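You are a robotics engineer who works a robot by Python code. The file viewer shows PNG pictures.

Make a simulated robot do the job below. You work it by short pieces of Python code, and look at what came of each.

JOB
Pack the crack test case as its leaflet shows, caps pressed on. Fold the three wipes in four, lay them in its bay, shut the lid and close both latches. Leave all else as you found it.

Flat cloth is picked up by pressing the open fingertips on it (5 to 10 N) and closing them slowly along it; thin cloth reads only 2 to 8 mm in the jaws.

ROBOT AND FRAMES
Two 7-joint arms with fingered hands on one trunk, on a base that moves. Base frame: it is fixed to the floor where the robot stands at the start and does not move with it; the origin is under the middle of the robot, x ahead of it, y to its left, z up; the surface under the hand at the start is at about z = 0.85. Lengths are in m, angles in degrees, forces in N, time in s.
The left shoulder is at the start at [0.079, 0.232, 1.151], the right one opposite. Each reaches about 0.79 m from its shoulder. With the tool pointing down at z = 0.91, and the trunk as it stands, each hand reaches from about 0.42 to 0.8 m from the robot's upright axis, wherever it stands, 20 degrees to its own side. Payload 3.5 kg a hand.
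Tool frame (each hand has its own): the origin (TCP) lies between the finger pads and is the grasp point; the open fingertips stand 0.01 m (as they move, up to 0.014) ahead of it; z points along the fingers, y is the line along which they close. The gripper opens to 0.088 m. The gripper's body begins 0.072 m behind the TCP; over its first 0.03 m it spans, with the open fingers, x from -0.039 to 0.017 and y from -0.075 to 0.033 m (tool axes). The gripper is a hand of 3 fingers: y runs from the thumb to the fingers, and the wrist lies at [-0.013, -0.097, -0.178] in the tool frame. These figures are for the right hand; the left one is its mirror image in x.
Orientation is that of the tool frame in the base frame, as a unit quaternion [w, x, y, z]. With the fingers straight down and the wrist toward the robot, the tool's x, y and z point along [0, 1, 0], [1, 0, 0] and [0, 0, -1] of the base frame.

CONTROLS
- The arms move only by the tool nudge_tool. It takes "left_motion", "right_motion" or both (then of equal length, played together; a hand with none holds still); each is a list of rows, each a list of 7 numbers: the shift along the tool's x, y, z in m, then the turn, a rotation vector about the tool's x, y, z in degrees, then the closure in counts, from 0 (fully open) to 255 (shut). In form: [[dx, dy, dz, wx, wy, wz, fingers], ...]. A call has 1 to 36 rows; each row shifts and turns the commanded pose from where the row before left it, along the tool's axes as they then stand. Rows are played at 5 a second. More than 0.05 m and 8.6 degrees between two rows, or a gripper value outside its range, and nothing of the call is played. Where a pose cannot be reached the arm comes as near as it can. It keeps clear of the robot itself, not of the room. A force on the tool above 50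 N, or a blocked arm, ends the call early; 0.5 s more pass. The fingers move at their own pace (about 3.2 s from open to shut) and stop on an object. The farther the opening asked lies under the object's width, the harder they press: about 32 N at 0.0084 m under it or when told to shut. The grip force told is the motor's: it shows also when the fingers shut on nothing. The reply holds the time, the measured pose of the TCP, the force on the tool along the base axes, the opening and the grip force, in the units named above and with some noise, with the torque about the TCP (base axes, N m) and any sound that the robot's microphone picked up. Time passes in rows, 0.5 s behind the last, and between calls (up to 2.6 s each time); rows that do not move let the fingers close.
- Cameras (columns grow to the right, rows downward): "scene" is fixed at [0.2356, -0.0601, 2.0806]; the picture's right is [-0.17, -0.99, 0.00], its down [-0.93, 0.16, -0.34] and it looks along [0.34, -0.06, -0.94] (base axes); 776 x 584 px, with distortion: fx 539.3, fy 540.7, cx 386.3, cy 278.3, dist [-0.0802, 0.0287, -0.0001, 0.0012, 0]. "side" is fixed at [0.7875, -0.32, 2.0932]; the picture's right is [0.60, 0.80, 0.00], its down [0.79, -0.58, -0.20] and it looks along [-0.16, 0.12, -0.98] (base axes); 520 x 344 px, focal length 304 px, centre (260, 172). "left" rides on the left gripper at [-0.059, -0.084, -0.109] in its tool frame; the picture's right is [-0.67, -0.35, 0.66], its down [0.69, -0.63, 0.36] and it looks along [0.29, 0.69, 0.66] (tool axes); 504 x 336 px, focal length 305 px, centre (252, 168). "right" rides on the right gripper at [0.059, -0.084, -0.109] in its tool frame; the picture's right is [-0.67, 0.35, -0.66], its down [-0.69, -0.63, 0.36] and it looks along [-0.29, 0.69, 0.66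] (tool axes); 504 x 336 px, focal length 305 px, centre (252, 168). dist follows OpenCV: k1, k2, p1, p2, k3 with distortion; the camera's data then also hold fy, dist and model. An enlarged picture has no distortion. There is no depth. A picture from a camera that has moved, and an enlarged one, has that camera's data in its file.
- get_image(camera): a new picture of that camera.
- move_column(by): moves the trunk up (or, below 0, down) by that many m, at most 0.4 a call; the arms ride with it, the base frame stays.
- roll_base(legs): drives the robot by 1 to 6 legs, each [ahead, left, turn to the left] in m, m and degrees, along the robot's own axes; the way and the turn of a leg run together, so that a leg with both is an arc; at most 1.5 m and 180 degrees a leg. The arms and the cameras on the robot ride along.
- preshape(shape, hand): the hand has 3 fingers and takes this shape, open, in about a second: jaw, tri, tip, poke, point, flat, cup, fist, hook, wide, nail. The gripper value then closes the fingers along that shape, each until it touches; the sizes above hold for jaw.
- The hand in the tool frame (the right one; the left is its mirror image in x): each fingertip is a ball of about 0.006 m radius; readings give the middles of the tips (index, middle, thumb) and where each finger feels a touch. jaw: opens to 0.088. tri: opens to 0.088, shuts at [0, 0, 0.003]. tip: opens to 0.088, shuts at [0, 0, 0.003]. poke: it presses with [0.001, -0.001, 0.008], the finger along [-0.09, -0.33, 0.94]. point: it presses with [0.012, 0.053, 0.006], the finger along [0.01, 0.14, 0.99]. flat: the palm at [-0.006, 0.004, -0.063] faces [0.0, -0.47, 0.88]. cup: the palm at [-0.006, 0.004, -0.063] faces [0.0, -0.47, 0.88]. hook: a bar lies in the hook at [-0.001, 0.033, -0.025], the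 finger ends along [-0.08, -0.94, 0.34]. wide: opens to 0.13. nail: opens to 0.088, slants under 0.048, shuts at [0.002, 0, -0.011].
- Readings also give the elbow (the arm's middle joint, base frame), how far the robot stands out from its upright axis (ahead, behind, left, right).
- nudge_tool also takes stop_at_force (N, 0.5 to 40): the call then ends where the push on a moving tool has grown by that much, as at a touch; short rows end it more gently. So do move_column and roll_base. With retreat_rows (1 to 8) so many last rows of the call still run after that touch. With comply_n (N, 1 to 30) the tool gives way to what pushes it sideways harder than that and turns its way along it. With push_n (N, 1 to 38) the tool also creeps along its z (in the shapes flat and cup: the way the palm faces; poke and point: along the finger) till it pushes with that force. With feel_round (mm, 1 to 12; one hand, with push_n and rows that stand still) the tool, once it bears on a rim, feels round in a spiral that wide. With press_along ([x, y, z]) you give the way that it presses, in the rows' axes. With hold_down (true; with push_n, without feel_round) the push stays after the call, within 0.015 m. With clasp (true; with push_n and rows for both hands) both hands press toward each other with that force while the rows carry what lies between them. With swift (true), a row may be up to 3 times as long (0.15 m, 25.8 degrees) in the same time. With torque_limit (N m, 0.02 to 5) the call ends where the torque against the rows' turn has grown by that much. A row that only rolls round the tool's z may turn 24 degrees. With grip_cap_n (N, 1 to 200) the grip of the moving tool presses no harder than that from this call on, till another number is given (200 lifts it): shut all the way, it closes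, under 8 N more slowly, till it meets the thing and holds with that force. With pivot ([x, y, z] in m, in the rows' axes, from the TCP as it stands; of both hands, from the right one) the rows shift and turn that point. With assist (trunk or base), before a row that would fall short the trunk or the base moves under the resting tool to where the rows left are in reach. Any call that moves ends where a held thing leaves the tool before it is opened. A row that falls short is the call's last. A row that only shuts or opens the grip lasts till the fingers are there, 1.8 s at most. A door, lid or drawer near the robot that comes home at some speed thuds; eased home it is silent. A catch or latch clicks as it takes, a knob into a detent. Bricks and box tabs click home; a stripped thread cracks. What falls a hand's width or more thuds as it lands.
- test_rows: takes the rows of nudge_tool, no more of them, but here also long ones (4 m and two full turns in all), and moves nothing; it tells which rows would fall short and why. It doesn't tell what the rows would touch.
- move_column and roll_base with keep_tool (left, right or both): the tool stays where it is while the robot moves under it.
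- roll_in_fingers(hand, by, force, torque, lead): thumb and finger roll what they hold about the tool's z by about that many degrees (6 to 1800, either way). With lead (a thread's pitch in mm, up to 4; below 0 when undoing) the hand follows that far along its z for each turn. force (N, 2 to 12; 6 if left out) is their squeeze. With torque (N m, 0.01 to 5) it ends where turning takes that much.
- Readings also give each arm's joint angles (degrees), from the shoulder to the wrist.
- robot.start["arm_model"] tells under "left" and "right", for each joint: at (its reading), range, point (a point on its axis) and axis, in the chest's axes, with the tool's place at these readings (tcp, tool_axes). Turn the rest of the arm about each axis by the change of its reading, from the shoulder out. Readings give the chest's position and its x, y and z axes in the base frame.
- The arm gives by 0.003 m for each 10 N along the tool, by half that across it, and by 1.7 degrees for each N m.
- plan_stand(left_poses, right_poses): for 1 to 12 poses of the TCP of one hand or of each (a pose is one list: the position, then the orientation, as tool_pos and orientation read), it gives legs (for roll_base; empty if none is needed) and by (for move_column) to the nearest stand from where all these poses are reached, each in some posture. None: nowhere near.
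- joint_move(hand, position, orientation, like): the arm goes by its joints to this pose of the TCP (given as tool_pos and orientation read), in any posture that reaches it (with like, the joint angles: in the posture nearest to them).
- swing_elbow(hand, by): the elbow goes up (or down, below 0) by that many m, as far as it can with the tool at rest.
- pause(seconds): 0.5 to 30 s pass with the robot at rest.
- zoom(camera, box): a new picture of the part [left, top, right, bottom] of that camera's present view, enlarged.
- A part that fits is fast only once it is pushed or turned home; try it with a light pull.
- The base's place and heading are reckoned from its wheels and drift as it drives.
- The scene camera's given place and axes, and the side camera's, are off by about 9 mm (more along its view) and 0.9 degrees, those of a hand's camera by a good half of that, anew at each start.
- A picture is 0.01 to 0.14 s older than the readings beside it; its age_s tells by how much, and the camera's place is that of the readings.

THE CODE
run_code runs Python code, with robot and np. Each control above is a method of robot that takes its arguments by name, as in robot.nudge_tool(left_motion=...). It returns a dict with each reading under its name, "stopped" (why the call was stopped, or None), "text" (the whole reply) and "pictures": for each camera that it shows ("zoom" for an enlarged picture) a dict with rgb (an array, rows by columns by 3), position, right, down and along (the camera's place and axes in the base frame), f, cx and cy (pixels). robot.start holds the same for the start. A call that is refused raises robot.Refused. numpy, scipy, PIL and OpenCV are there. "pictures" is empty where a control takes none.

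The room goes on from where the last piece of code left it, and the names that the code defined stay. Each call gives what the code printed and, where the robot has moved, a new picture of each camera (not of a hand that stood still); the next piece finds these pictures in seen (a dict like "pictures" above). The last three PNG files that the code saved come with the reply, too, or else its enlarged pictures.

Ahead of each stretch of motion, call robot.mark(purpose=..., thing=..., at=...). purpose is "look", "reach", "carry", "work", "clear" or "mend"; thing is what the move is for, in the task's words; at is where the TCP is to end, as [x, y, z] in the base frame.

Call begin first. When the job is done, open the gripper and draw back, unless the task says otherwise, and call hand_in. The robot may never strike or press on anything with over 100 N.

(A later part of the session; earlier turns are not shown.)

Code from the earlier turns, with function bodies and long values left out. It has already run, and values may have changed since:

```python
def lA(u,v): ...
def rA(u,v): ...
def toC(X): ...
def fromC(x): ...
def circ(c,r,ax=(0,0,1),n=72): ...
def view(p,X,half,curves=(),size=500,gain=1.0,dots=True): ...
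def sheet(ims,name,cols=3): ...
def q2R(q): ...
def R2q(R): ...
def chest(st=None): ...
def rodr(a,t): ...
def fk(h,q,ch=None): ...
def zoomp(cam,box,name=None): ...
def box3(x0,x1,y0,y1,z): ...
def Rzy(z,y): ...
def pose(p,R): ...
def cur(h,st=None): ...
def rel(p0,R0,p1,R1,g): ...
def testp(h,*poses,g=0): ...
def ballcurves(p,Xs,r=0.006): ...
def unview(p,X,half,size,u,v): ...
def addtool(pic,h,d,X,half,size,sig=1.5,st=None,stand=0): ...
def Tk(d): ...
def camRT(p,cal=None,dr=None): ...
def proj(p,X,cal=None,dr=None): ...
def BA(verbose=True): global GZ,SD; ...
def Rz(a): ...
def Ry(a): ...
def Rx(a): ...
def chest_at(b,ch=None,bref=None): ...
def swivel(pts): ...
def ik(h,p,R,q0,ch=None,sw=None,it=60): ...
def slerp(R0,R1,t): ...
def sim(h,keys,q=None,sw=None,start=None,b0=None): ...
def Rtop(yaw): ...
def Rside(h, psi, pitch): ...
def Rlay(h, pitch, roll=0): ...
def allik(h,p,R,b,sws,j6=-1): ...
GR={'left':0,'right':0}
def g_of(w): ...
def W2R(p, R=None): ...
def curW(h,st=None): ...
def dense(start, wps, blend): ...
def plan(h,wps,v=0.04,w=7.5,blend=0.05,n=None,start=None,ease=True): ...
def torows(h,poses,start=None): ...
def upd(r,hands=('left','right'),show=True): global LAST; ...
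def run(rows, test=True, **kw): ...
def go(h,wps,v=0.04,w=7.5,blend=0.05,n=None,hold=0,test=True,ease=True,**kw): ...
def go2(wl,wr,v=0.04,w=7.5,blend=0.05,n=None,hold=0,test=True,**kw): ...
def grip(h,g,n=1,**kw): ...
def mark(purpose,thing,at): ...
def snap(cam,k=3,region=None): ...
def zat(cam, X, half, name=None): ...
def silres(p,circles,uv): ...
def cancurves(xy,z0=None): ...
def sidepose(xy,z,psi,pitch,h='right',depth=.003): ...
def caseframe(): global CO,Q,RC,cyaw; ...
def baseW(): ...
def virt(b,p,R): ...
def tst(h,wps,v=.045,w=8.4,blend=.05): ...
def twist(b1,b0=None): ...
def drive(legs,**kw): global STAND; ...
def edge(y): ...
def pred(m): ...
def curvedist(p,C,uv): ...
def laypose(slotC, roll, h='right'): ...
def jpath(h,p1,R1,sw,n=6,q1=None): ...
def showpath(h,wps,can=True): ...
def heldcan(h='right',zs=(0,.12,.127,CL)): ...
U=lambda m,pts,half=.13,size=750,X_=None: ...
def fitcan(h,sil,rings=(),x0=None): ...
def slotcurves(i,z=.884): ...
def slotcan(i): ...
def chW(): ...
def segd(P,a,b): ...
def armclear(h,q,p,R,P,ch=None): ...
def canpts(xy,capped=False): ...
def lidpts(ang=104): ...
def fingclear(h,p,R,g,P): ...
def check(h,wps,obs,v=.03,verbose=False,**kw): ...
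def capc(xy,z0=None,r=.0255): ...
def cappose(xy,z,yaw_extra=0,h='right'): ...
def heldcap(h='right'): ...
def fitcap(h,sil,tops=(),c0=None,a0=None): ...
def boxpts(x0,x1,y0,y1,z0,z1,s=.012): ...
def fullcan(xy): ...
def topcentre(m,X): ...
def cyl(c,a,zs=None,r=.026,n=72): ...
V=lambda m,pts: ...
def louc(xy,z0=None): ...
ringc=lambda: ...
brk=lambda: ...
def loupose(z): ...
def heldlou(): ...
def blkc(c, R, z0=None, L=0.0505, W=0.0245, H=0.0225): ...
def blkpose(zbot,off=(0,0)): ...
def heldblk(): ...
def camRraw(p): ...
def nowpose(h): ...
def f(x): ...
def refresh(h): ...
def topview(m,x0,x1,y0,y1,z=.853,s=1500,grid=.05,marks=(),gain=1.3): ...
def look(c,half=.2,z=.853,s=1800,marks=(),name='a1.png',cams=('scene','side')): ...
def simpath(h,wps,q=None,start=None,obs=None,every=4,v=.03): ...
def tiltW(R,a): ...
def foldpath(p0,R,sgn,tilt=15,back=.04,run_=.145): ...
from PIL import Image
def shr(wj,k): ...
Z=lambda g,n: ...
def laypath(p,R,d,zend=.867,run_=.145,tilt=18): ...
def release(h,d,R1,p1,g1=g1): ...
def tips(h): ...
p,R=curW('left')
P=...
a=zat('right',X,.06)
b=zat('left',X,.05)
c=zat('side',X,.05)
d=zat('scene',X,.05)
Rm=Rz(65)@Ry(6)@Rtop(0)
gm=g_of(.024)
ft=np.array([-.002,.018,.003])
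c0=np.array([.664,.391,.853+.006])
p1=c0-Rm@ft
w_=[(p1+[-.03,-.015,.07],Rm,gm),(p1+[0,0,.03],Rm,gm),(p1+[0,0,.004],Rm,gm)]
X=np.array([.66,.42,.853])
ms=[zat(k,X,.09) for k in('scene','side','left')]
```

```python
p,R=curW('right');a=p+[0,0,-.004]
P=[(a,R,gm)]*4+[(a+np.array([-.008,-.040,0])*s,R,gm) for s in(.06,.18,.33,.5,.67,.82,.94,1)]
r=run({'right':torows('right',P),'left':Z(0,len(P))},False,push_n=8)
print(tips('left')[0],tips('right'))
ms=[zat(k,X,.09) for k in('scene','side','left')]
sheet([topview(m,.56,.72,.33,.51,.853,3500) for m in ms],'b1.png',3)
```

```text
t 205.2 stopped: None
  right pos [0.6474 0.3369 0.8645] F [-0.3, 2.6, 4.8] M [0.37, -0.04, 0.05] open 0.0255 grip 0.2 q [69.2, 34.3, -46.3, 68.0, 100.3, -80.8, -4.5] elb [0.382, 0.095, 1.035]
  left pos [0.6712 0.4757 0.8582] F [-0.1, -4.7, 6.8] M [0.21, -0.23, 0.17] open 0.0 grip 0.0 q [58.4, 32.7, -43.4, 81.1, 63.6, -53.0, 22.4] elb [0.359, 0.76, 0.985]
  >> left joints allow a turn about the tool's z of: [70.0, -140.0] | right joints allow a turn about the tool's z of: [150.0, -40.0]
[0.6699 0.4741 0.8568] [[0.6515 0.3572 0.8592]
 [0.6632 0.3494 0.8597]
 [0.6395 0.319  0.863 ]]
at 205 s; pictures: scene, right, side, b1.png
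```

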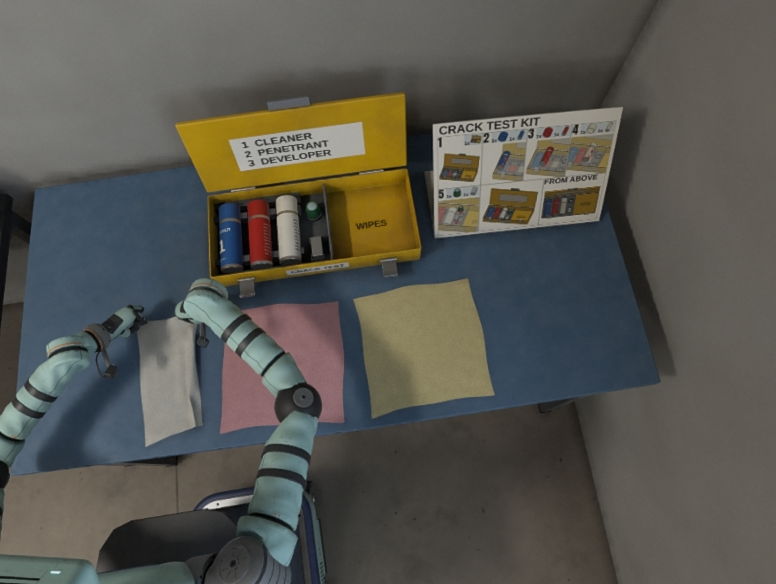

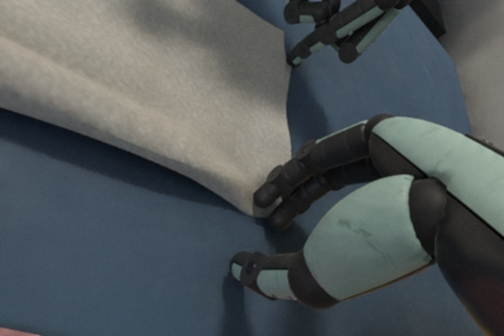

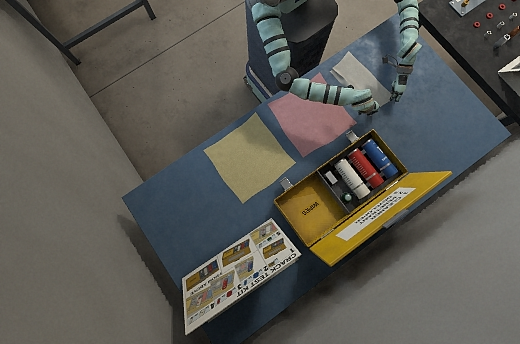

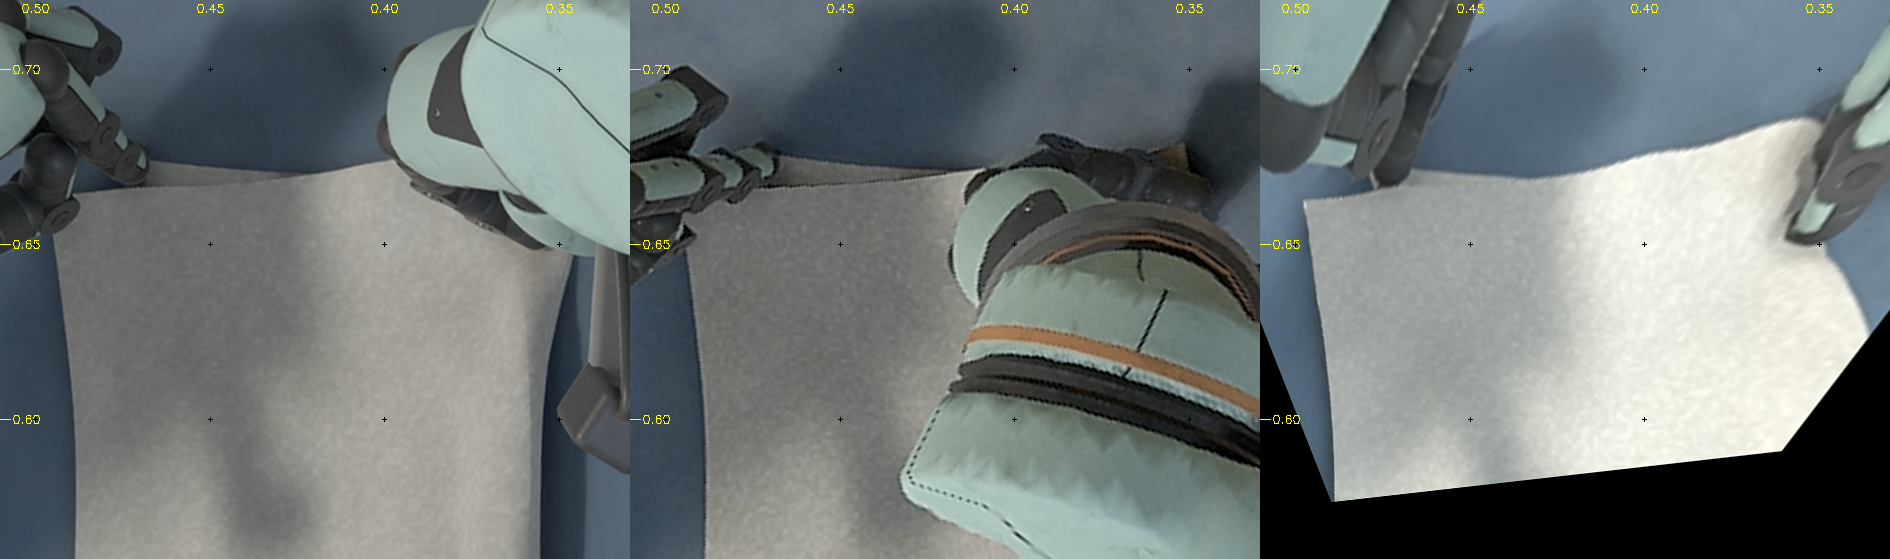

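```python
ms=look((0.52,0.42),0.17,s=2400,name='b1.png')
Xn=np.array([.40,.42,.853]);ms=[zat(k,Xn,.09) for k in('scene','side')]
sheet([topview(m,.35,.48,.33,.51,.853,4000) for m in ms],'b2.png',2)
```

```text
at 205 s; pictures: b1.png, b2.png
```

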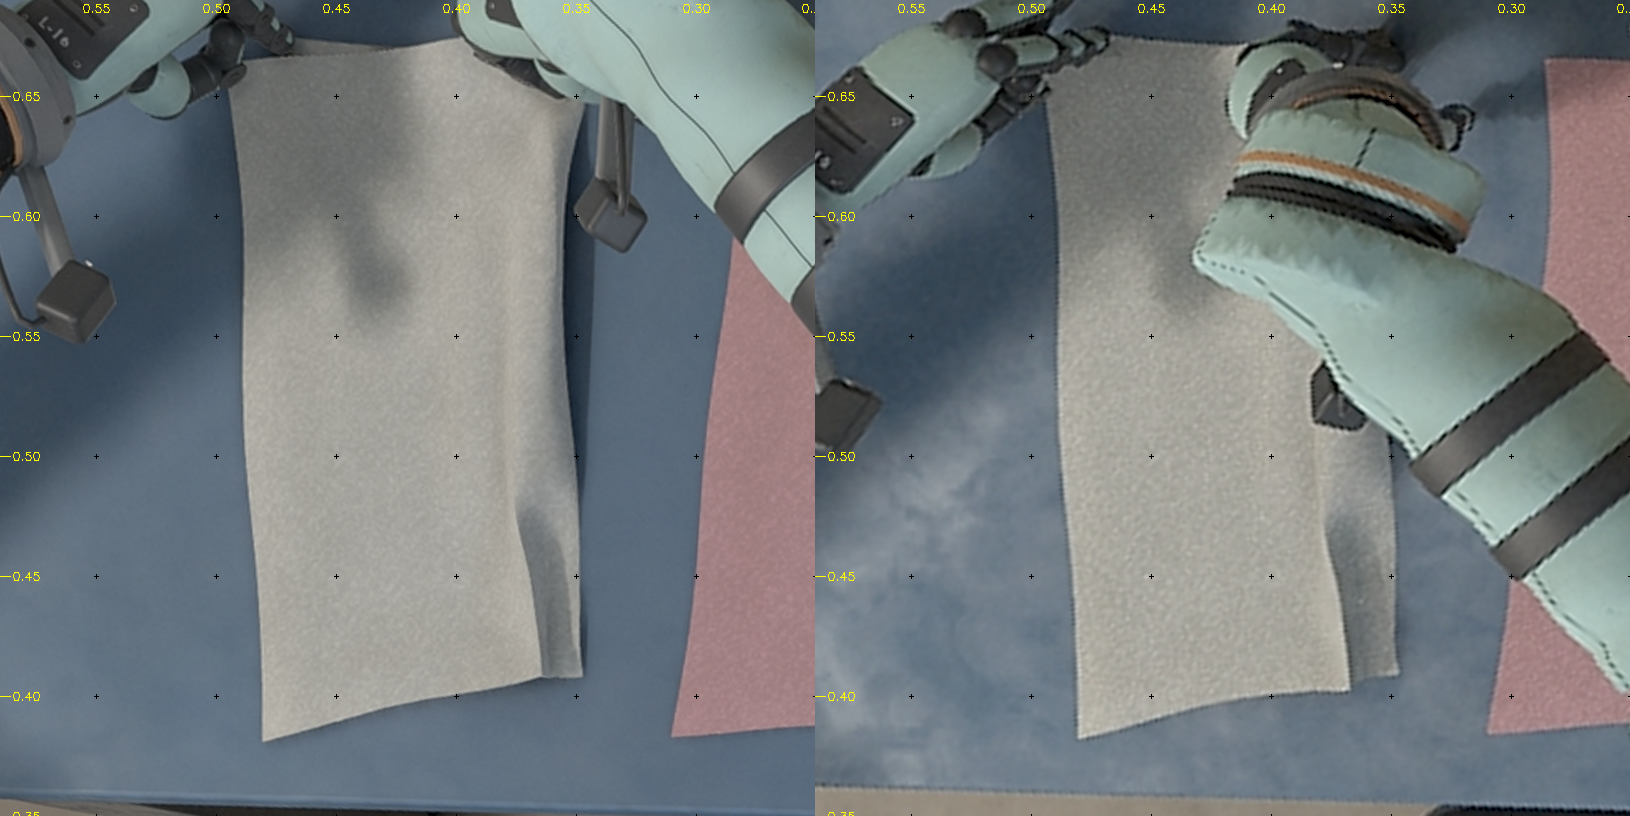

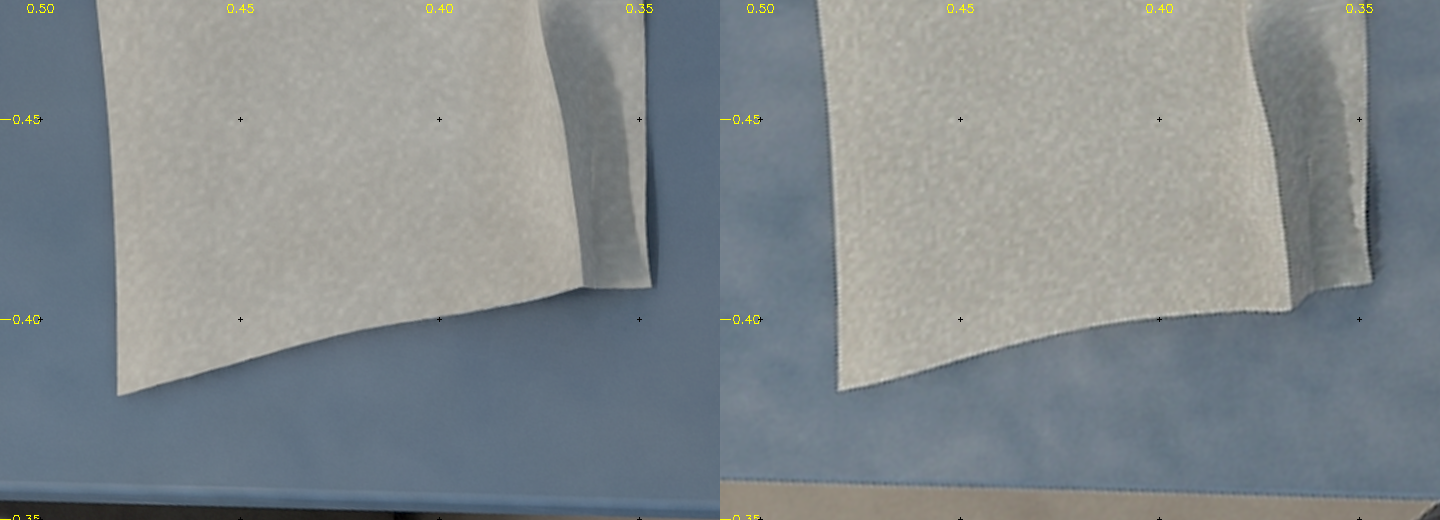

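```python
pl,Rl=curW('left');pr,Rr=curW('right')
g2=g_of(.034);pP=np.array([.428,.420,.8615+.003]);RP=Rtop(0)
mark('reach','white wipe',pP)
wl=[(pl+[.003,0,.03],Rl),(np.array([.56,.64,1.0]),Rtop(-10))]
wr=[(pr+[0,-.002,.045],Rr),(np.array([.50,.39,.94]),Rtop(25),g2),(pP+[0,0,.04],RP,g2),(pP+[0,0,.004],RP,g2)]
simpath('right',wr+[(pP+[.1,0,.09],RP),(pP+[.2,0,.01],RP)]);simpath('left',wl)
r=go2(wl,wr,blend=.03)
def press(hs,n=6,dz=.003,f=8.5):
    rows={h:[[0,0,dz,0,0,0,GR[h]]]+Z(GR[h],n-1) for h in hs}
    r=run(rows,False,push_n=f);print([l for l in r['text'].split('\n') if 'mean' in l]);return r
def close(hs,n=6,f=8.5):
    rows={h:[[0,0,0,0,0,0,int(g)] for g in np.linspace(GR[h],255,n+1)[1:]]+Z(255,1) for h in hs}
    r=run(rows,False,push_n=f);print([l for l in r['text'].split('\n') if 'mean' in l or 'finger' in l]);return r
mark('work','white wipe',pP)
r=press(['right'])
```

```text
r [0.587 0.358 0.922] [ 69.  44. -50.  96.  90. -81.  35.] e0.000 elb [0.37 0.06 1.06] sw -71
r [0.501 0.39  0.935] [ 72.  45. -58. 121.  77. -99.  92.] e0.000 elb [0.38 0.06 1.07] sw -76
r [0.431 0.419 0.903] [  80.   34.  -74.  128.   87. -130.  150.] e0.000 elb [0.4  0.13 1.07] sw -82
r [0.502 0.42  0.93 ] [  81.   35.  -67.  116.   85. -122.  133.] e0.000 elb [0.41 0.12 1.08] sw -80
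r [0.605 0.42  0.893] [  77.   29.  -63.   91.   69. -102.  106.] e0.000 elb [0.4  0.14 1.05] sw -74
r [0.628 0.42  0.874] [ 76.  27. -63.  84.  65. -95. 100.] e0.000 elb [0.4  0.15 1.05] sw -74
l [0.631 0.538 0.931] [ 59.  45. -40. 100.  69. -75.  49.] e0.000 elb [0.34 0.82 1.02] sw 63
l [0.574 0.62  0.986] [ 61.  61. -37. 115.  85. -96.  74.] e0.000 elb [0.32 0.88 1.08] sw 71
l [0.56 0.64 1.  ] [  62.   65.  -36.  117.   90. -100.   79.] e0.000 elb [0.31 0.89 1.09] sw 74
t 208.9 stopped: None
  left pos [0.5604 0.6397 0.9973] F [1.2, -0.9, 2.3] M [0.22, 0.11, -0.14] open 0.0 grip 0.1 q [62.7, 66.2, -36.9, 117.6, 90.7, -99.0, 79.2] elb [0.313, 0.89, 1.098]
  right pos [0.4274 0.4183 0.8651] F [-0.9, 0.5, 0.0] M [-0.02, -0.08, -0.06] open 0.0333 grip 0.0 q [75.1, 31.5, -77.1, 126.7, 80.2, -129.8, 150.4] elb [0.393, 0.121, 1.043]
  >> left joints allow a turn about the tool's z of: [110.0, -70.0] | right joints allow a turn about the tool's z of: [10.0, -340.0]
t 210.6 stopped: None
  right pos [0.4282 0.4184 0.8624] F [-1.4, -1.3, 8.6] M [0.11, -0.05, 0.12] open 0.0325 grip 0.2 q [74.5, 31.5, -77.2, 126.3, 79.1, -129.0, 149.5] elb [0.392, 0.12, 1.041]
  >> right joints allow a turn about the tool's z of: [10.0, -340.0]
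['left_mean force: [0.34, 0.17, 1.13]', 'right_mean force: [-1.26, -0.92, 9.61]']
at 211 s; pictures: scene, right, left, side
```

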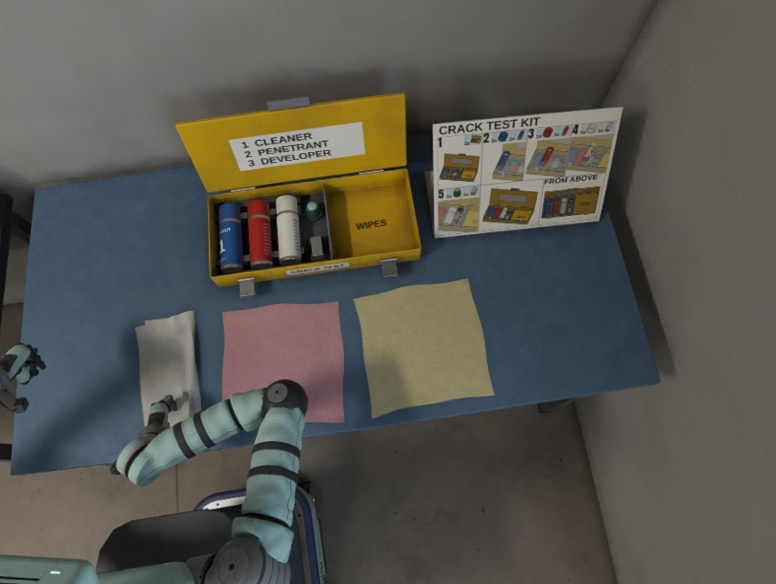

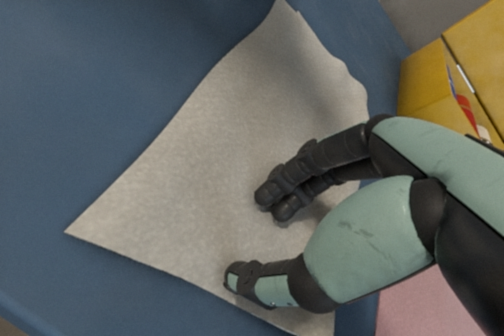

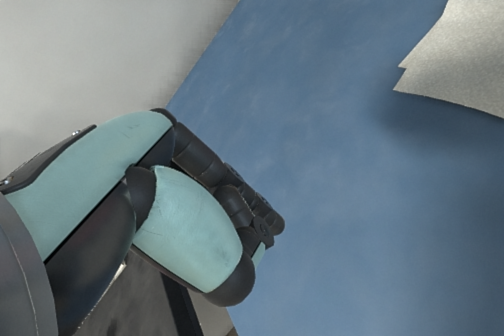

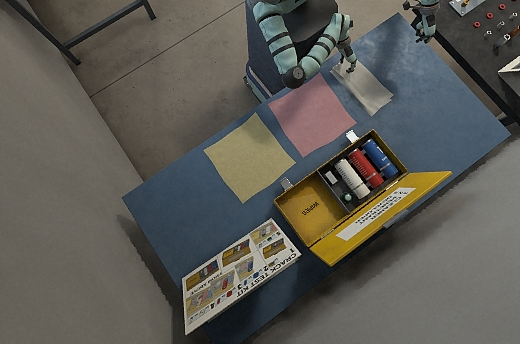

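```python
r=close(['right'],f=8)
ms=look((0.52,0.42),0.17,s=2400,name='b1.png')
a=zat('right',[.42,.42,.86],.06,'b2.png')
```

```text
t 213.3 stopped: None
  right pos [0.428  0.4188 0.8614] F [-1.1, 1.5, 8.2] M [0.03, -0.18, -0.02] open 0.0047 grip 32.0 q [74.4, 31.5, -77.4, 126.4, 78.8, -129.0, 149.6] elb [0.391, 0.12, 1.04]
  >> right joints allow a turn about the tool's z of: [10.0, -340.0]
['left_mean force: [0.67, -0.12, 1.2]', 'left_fingertips: [[-0.002, -0.0015, 0.0019], [0.0083, -0.003, -0.0404], [-0.0049, -0.0021, -0.0343]]', 'right_mean force: [-0.91, 0.23, 7.46]', 'right_fingertips: [[0.0052, 0.0067, 0.002], [-0.0098, 0.0081, 0.0019], [0.0003, 0.0, -0.0005]]']
at 213 s; pictures: scene, right, side, b1.png, b2.png
```

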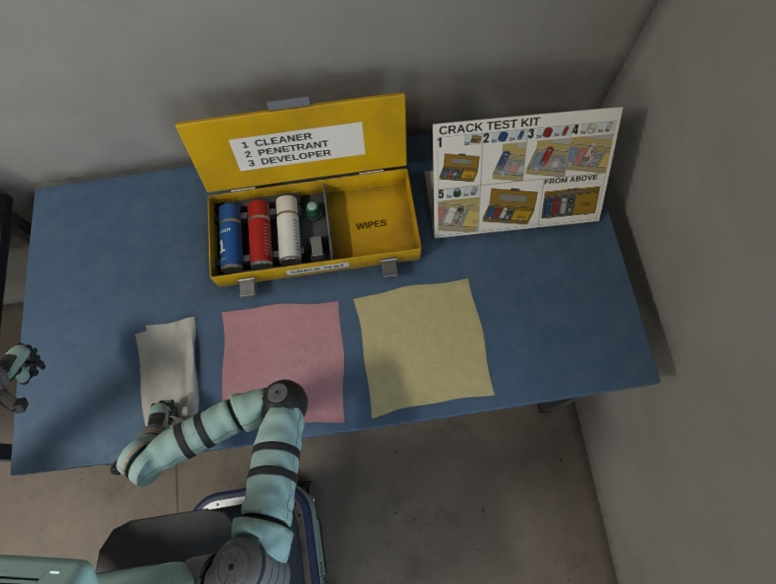

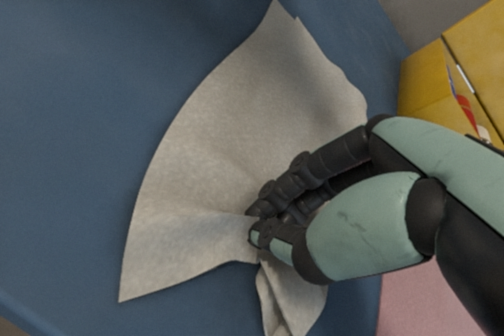

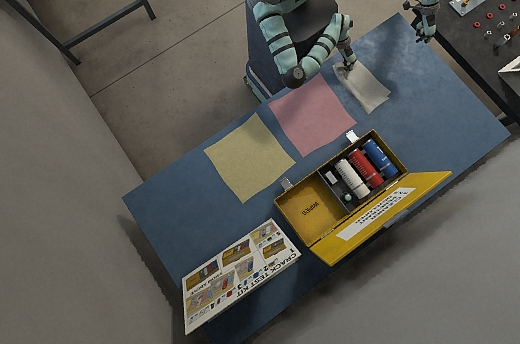

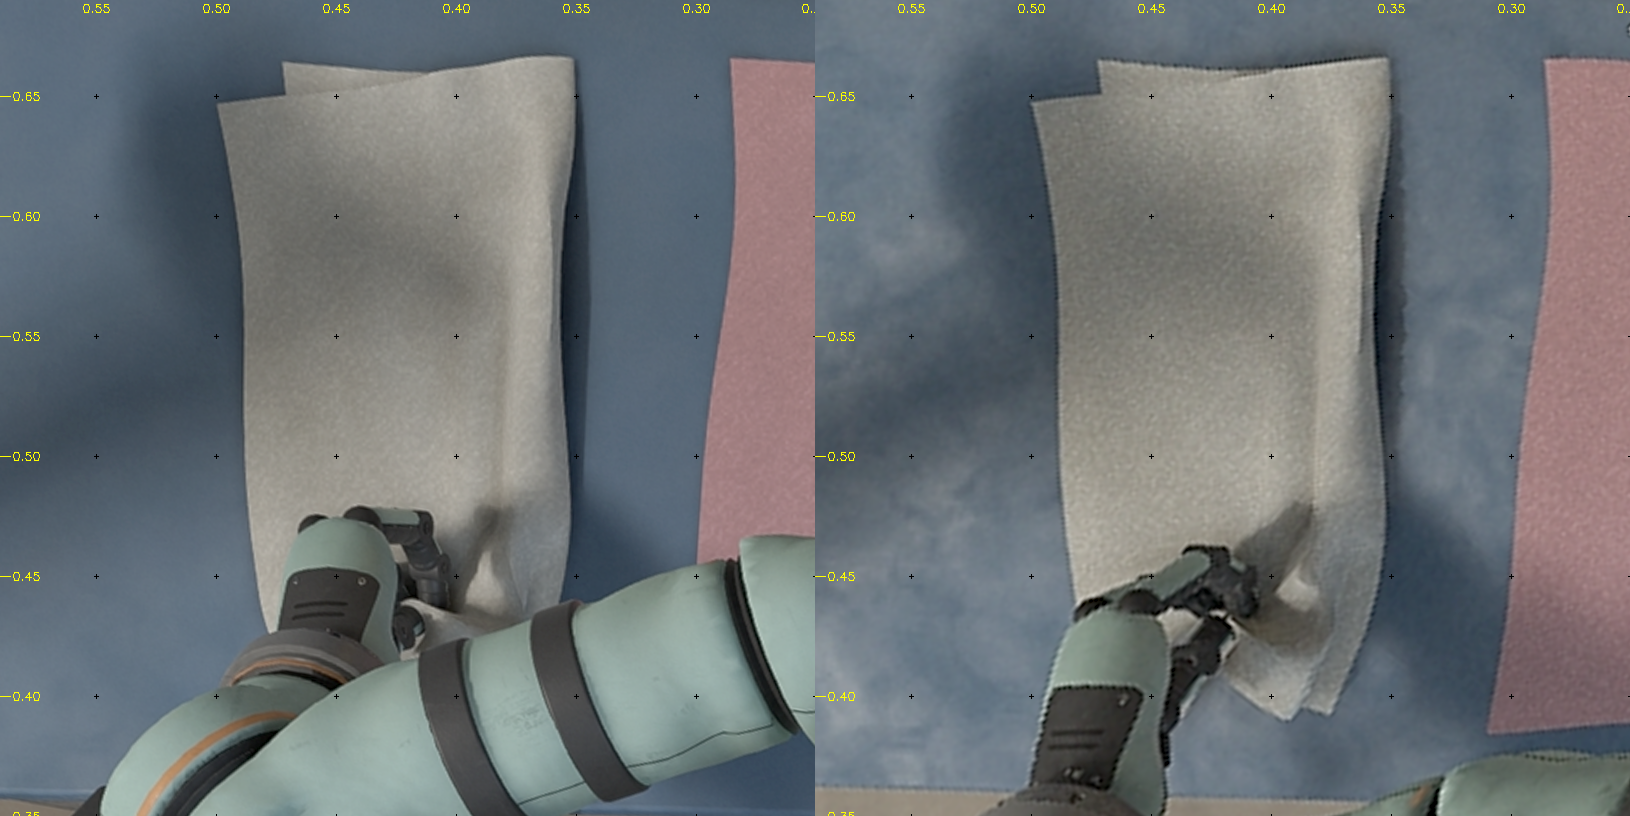

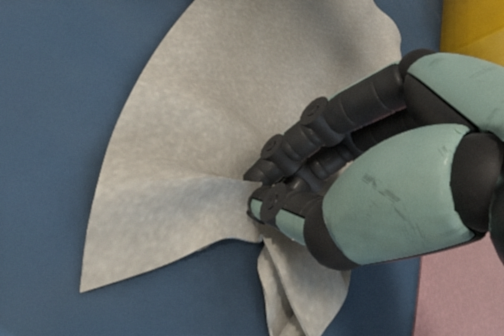

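```python
p,R=curW('right');mark('work','white wipe',[.603,.42,.875])
z0=.8625
w_=[([.432,.4195,z0+.02],RP),([.452,.42,z0+.055],RP),([.485,.42,z0+.078],RP),([.52,.42,z0+.085],RP)]
r=go('right',w_,v=.02,blend=.02)
ms=look((0.52,0.42),0.17,s=2400,name='b1.png')
a=zat('right',[.50,.42,.91],.09,'b2.png')
```

```text
t 215.8 stopped: None
  right pos [0.5201 0.4186 0.9452] F [-1.3, -0.3, 2.1] M [0.09, 0.01, -0.02] open 0.0026 grip 31.0 q [81.3, 34.4, -63.3, 113.6, 86.2, -122.9, 129.7] elb [0.403, 0.116, 1.086]
  >> right joints allow a turn about the tool's z of: [30.0, -160.0]
at 217 s; pictures: scene, right, side, b1.png, b2.png
```

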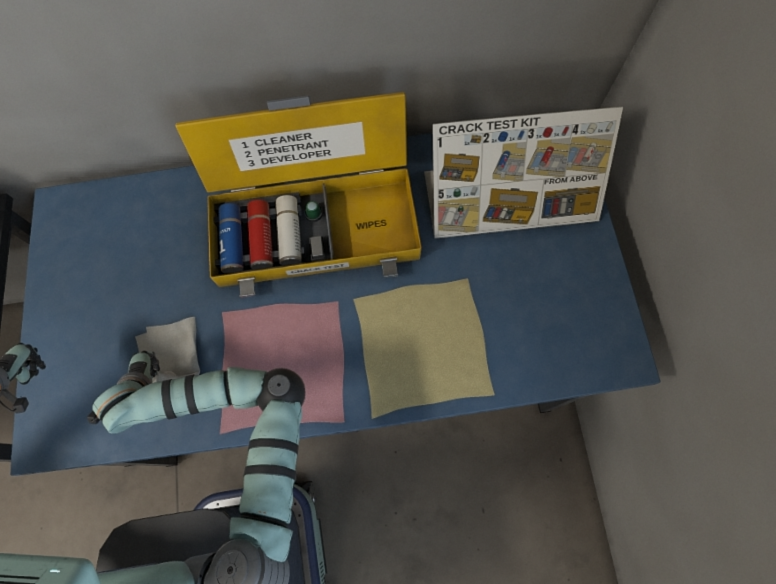

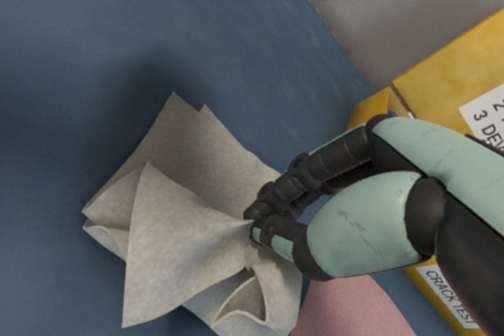

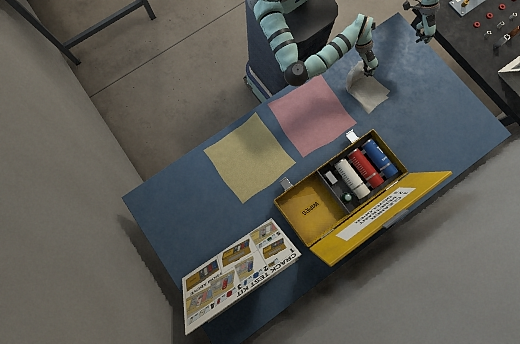

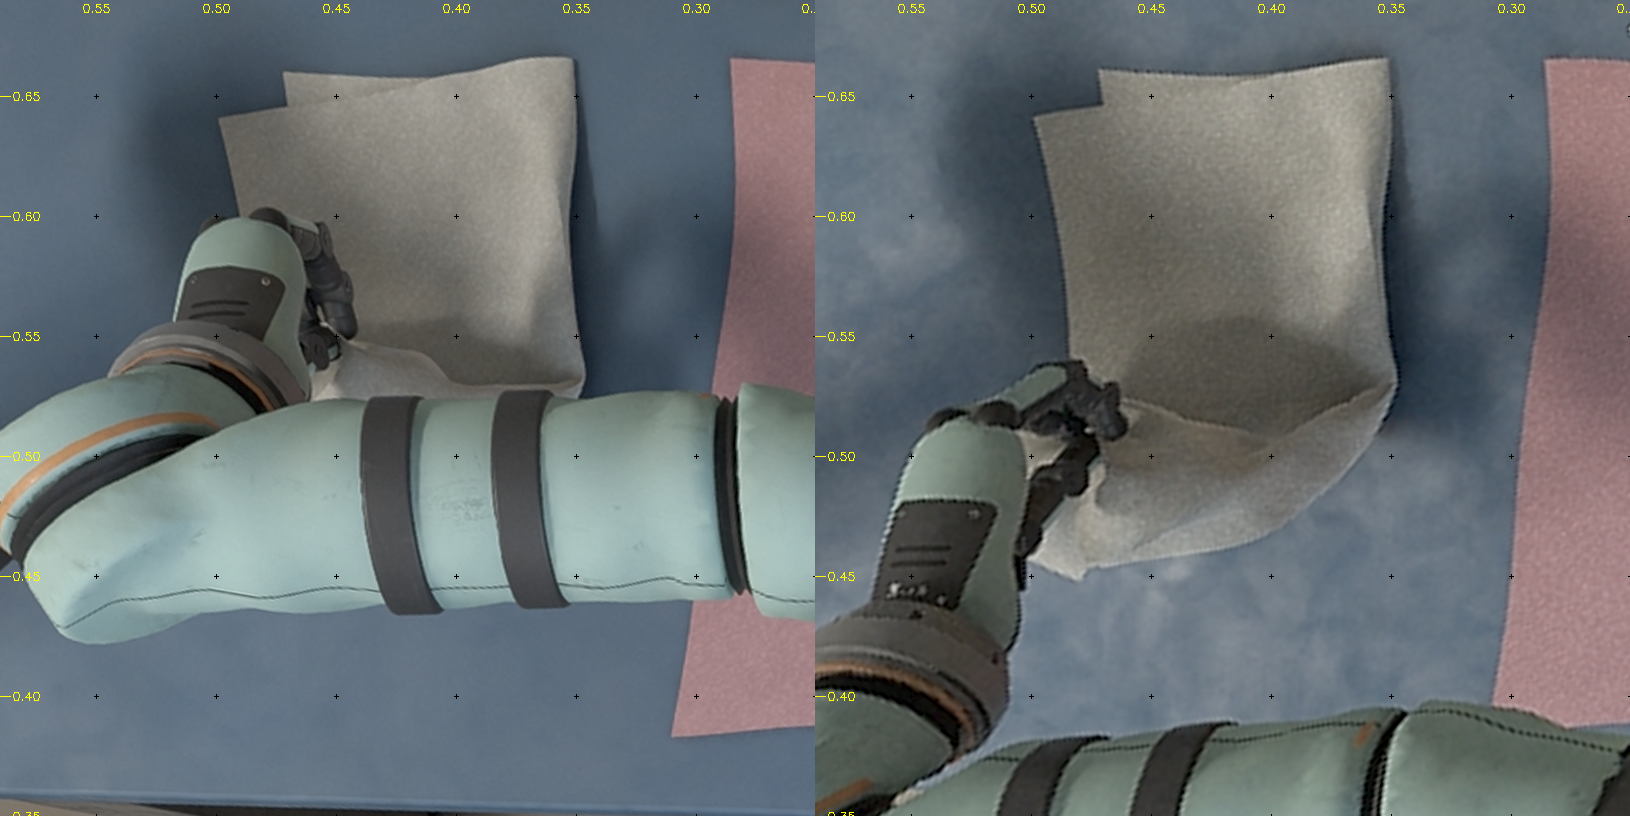

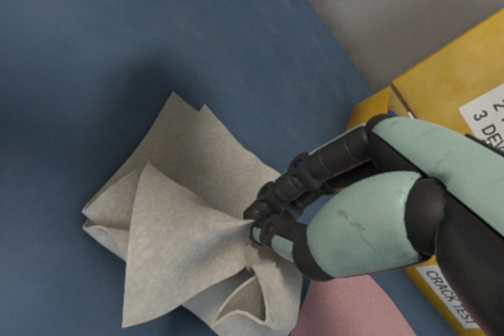

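```python
m=snap('right',3)
im=(255*(m['rgb']/255.)**(1/1.4)).astype(np.uint8);print(im.shape)
Image.fromarray(im[200:,150:1100]).resize((1425,int((im.shape[0]-200)*1.5))).save('b1.png')
X=np.array([.50,.42,.90]);c=zat('side',X,.09);d=zat('scene',X,.09)
sheet([view(m,X,.1,size=700,gain=1.3) for m in(c,d)],'b2.png',2)
```

```text
(1009, 1512, 3)
at 221 s; pictures: b1.png, b2.png
```

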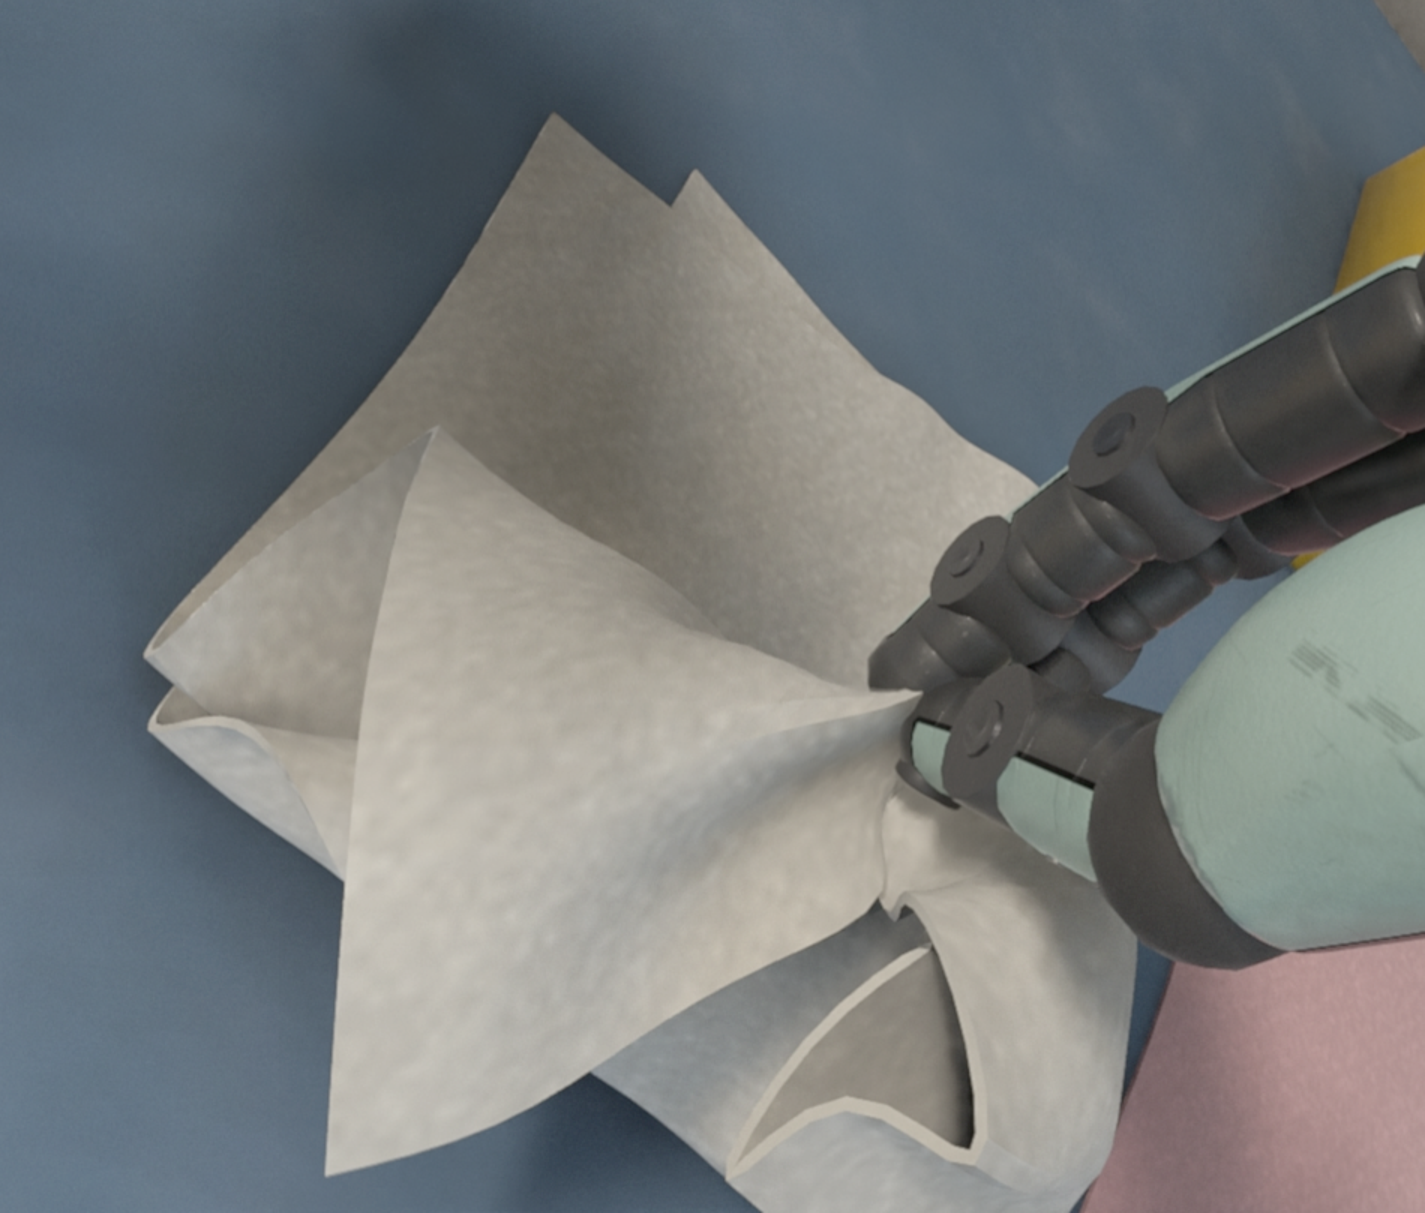

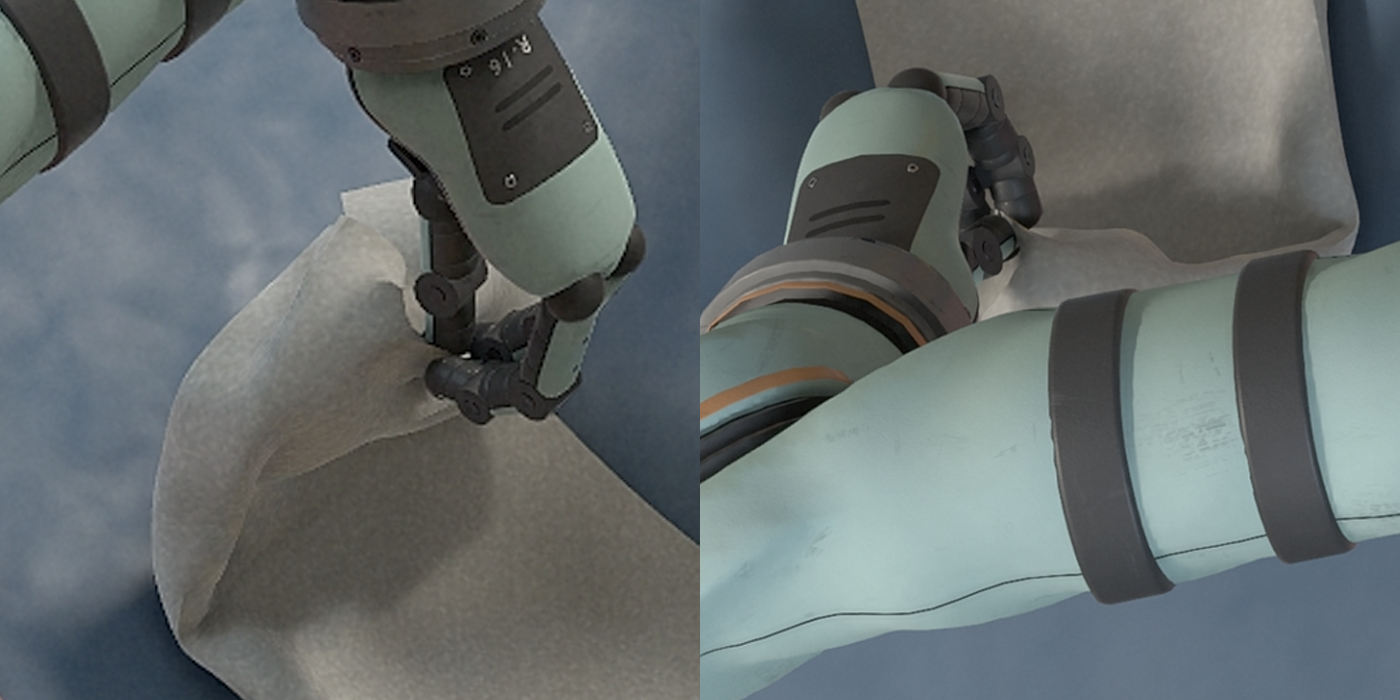

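```python
mark('work','white wipe',[.53,.42,.875])
wr=[([.53,.419,1.02],RP),([.50,.419,1.085],RP),([.48,.419,1.105],RP)]
wl=[([.59,.67,.99],Rtop(-100))]
simpath('right',wr+[([.62,.419,.95],RP),([.53,.419,.875],RP)]);simpath('left',wl)
r=go2(wl,wr,v=.025,blend=.03)
```

```text
r [0.512 0.419 1.059] [  96.   39.  -58.  113.  107. -129.  133.] e0.000 elb [0.41 0.13 1.17] sw -84
r [0.529 0.419 1.051] [  93.   37.  -57.  109.  103. -129.  129.] e0.000 elb [0.41 0.13 1.16] sw -81
r [0.601 0.419 0.96 ] [  80.   30.  -54.   95.   78. -114.  108.] e0.000 elb [0.41 0.14 1.07] sw -70
r [0.53  0.419 0.875] [  69.   30.  -62.  108.   69. -117.  120.] e0.000 elb [0.39 0.13 1.02] sw -69
l [0.568 0.647 0.995] [ 58.  65. -30. 110.  99. -89.  44.] e0.000 elb [0.3  0.9  1.08] sw 70
l [0.575 0.655 0.994] [ 57.  62. -27.  99. 114. -91.  13.] e0.000 elb [0.31 0.89 1.07] sw 65
l [0.583 0.662 0.992] [  62.   57.  -27.   85.  131. -104.  -11.] e0.000 elb [0.33 0.87 1.07] sw 61
l [0.59 0.67 0.99] [  69.   52.  -31.   70.  146. -123.  -26.] e0.000 elb [0.36 0.84 1.08] sw 60
t 224.3 stopped: None
  left pos [0.5906 0.6697 0.9904] F [-0.5, -1.6, -0.1] M [0.25, -0.11, 0.06] open 0.0 grip 0.1 q [69.2, 53.2, -31.7, 70.8, 146.7, -121.8, -26.7] elb [0.36, 0.837, 1.086]
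  right pos [0.4797 0.4195 1.1045] F [-2.3, 0.1, 1.1] M [0.11, -0.15, 0.01] open 0.0026 grip 31.9 q [106.9, 41.7, -60.2, 115.5, 119.9, -130.5, 140.3] elb [0.399, 0.121, 1.231]
  >> left joints allow a turn about the tool's z of: [20.0, -160.0] | right joints allow a turn about the tool's z of: [70.0, -130.0]
at 224 s; pictures: scene, right, left, side
```

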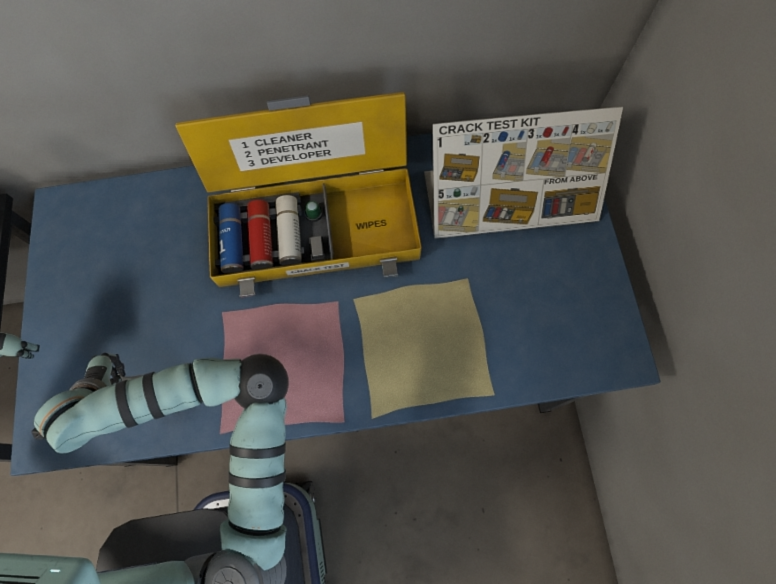

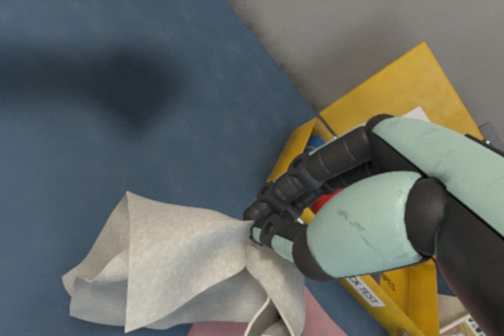

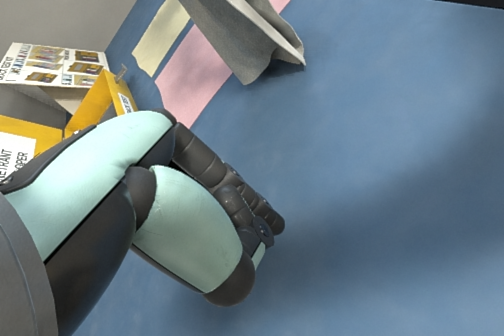

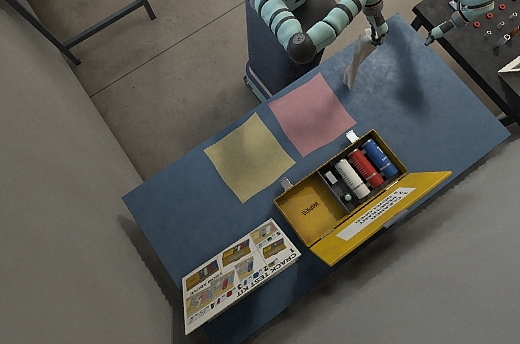

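```python
X=np.array([.48,.42,.97]);c=zat('side',X,.16);d=zat('left',[.46,.42,.90],.13);e=zat('right',[.46,.42,1.0],.13)
sheet([view(c,X,.16,size=700,gain=1.4),view(d,[.46,.42,.90],.13,size=700,gain=1.3),view(e,[.46,.42,1.0],.13,size=700,gain=1.4)],'b1.png',3)
```

```text
at 226 s; pictures: none, as the robot has not moved
```

```python
sheet([view(c,X,.16,size=640,gain=1.4),view(d,[.46,.42,.90],.13,size=640,gain=1.3),view(e,[.46,.42,1.0],.13,size=640,gain=1.4)],'b1.png',3)
```

```text
at 226 s; pictures: b1.png
```

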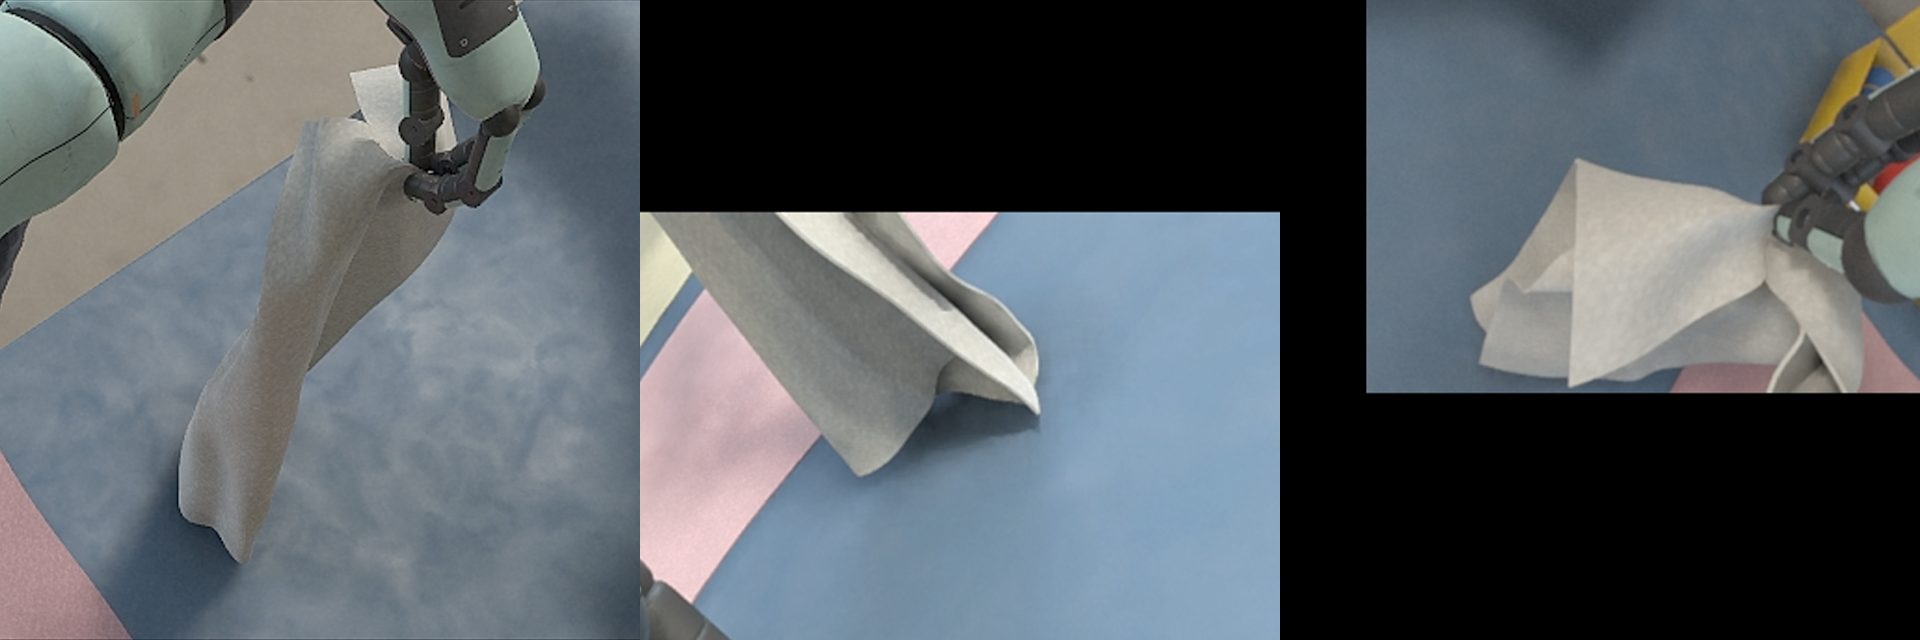

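```python
r=go('right',[([.53,.419,1.092],RP),([.62,.419,1.01],RP),([.665,.419,.972],RP)],v=.022,blend=.03)
ms=look((0.57,0.42),0.17,s=2400,name='b1.png')
d=zat('left',[.6,.42,.90],.13,'b2.png')
```

```text
t 228.5 stopped: None
  right pos [0.6661 0.4204 0.9717] F [-1.3, -0.5, 1.0] M [0.08, -0.14, -0.04] open 0.0026 grip 32.5 q [84.0, 25.1, -52.5, 76.8, 73.5, -104.4, 92.9] elb [0.412, 0.165, 1.09]
  >> right joints allow a turn about the tool's z of: [70.0, -90.0]
at 229 s; pictures: scene, right, side, b1.png, b2.png
```

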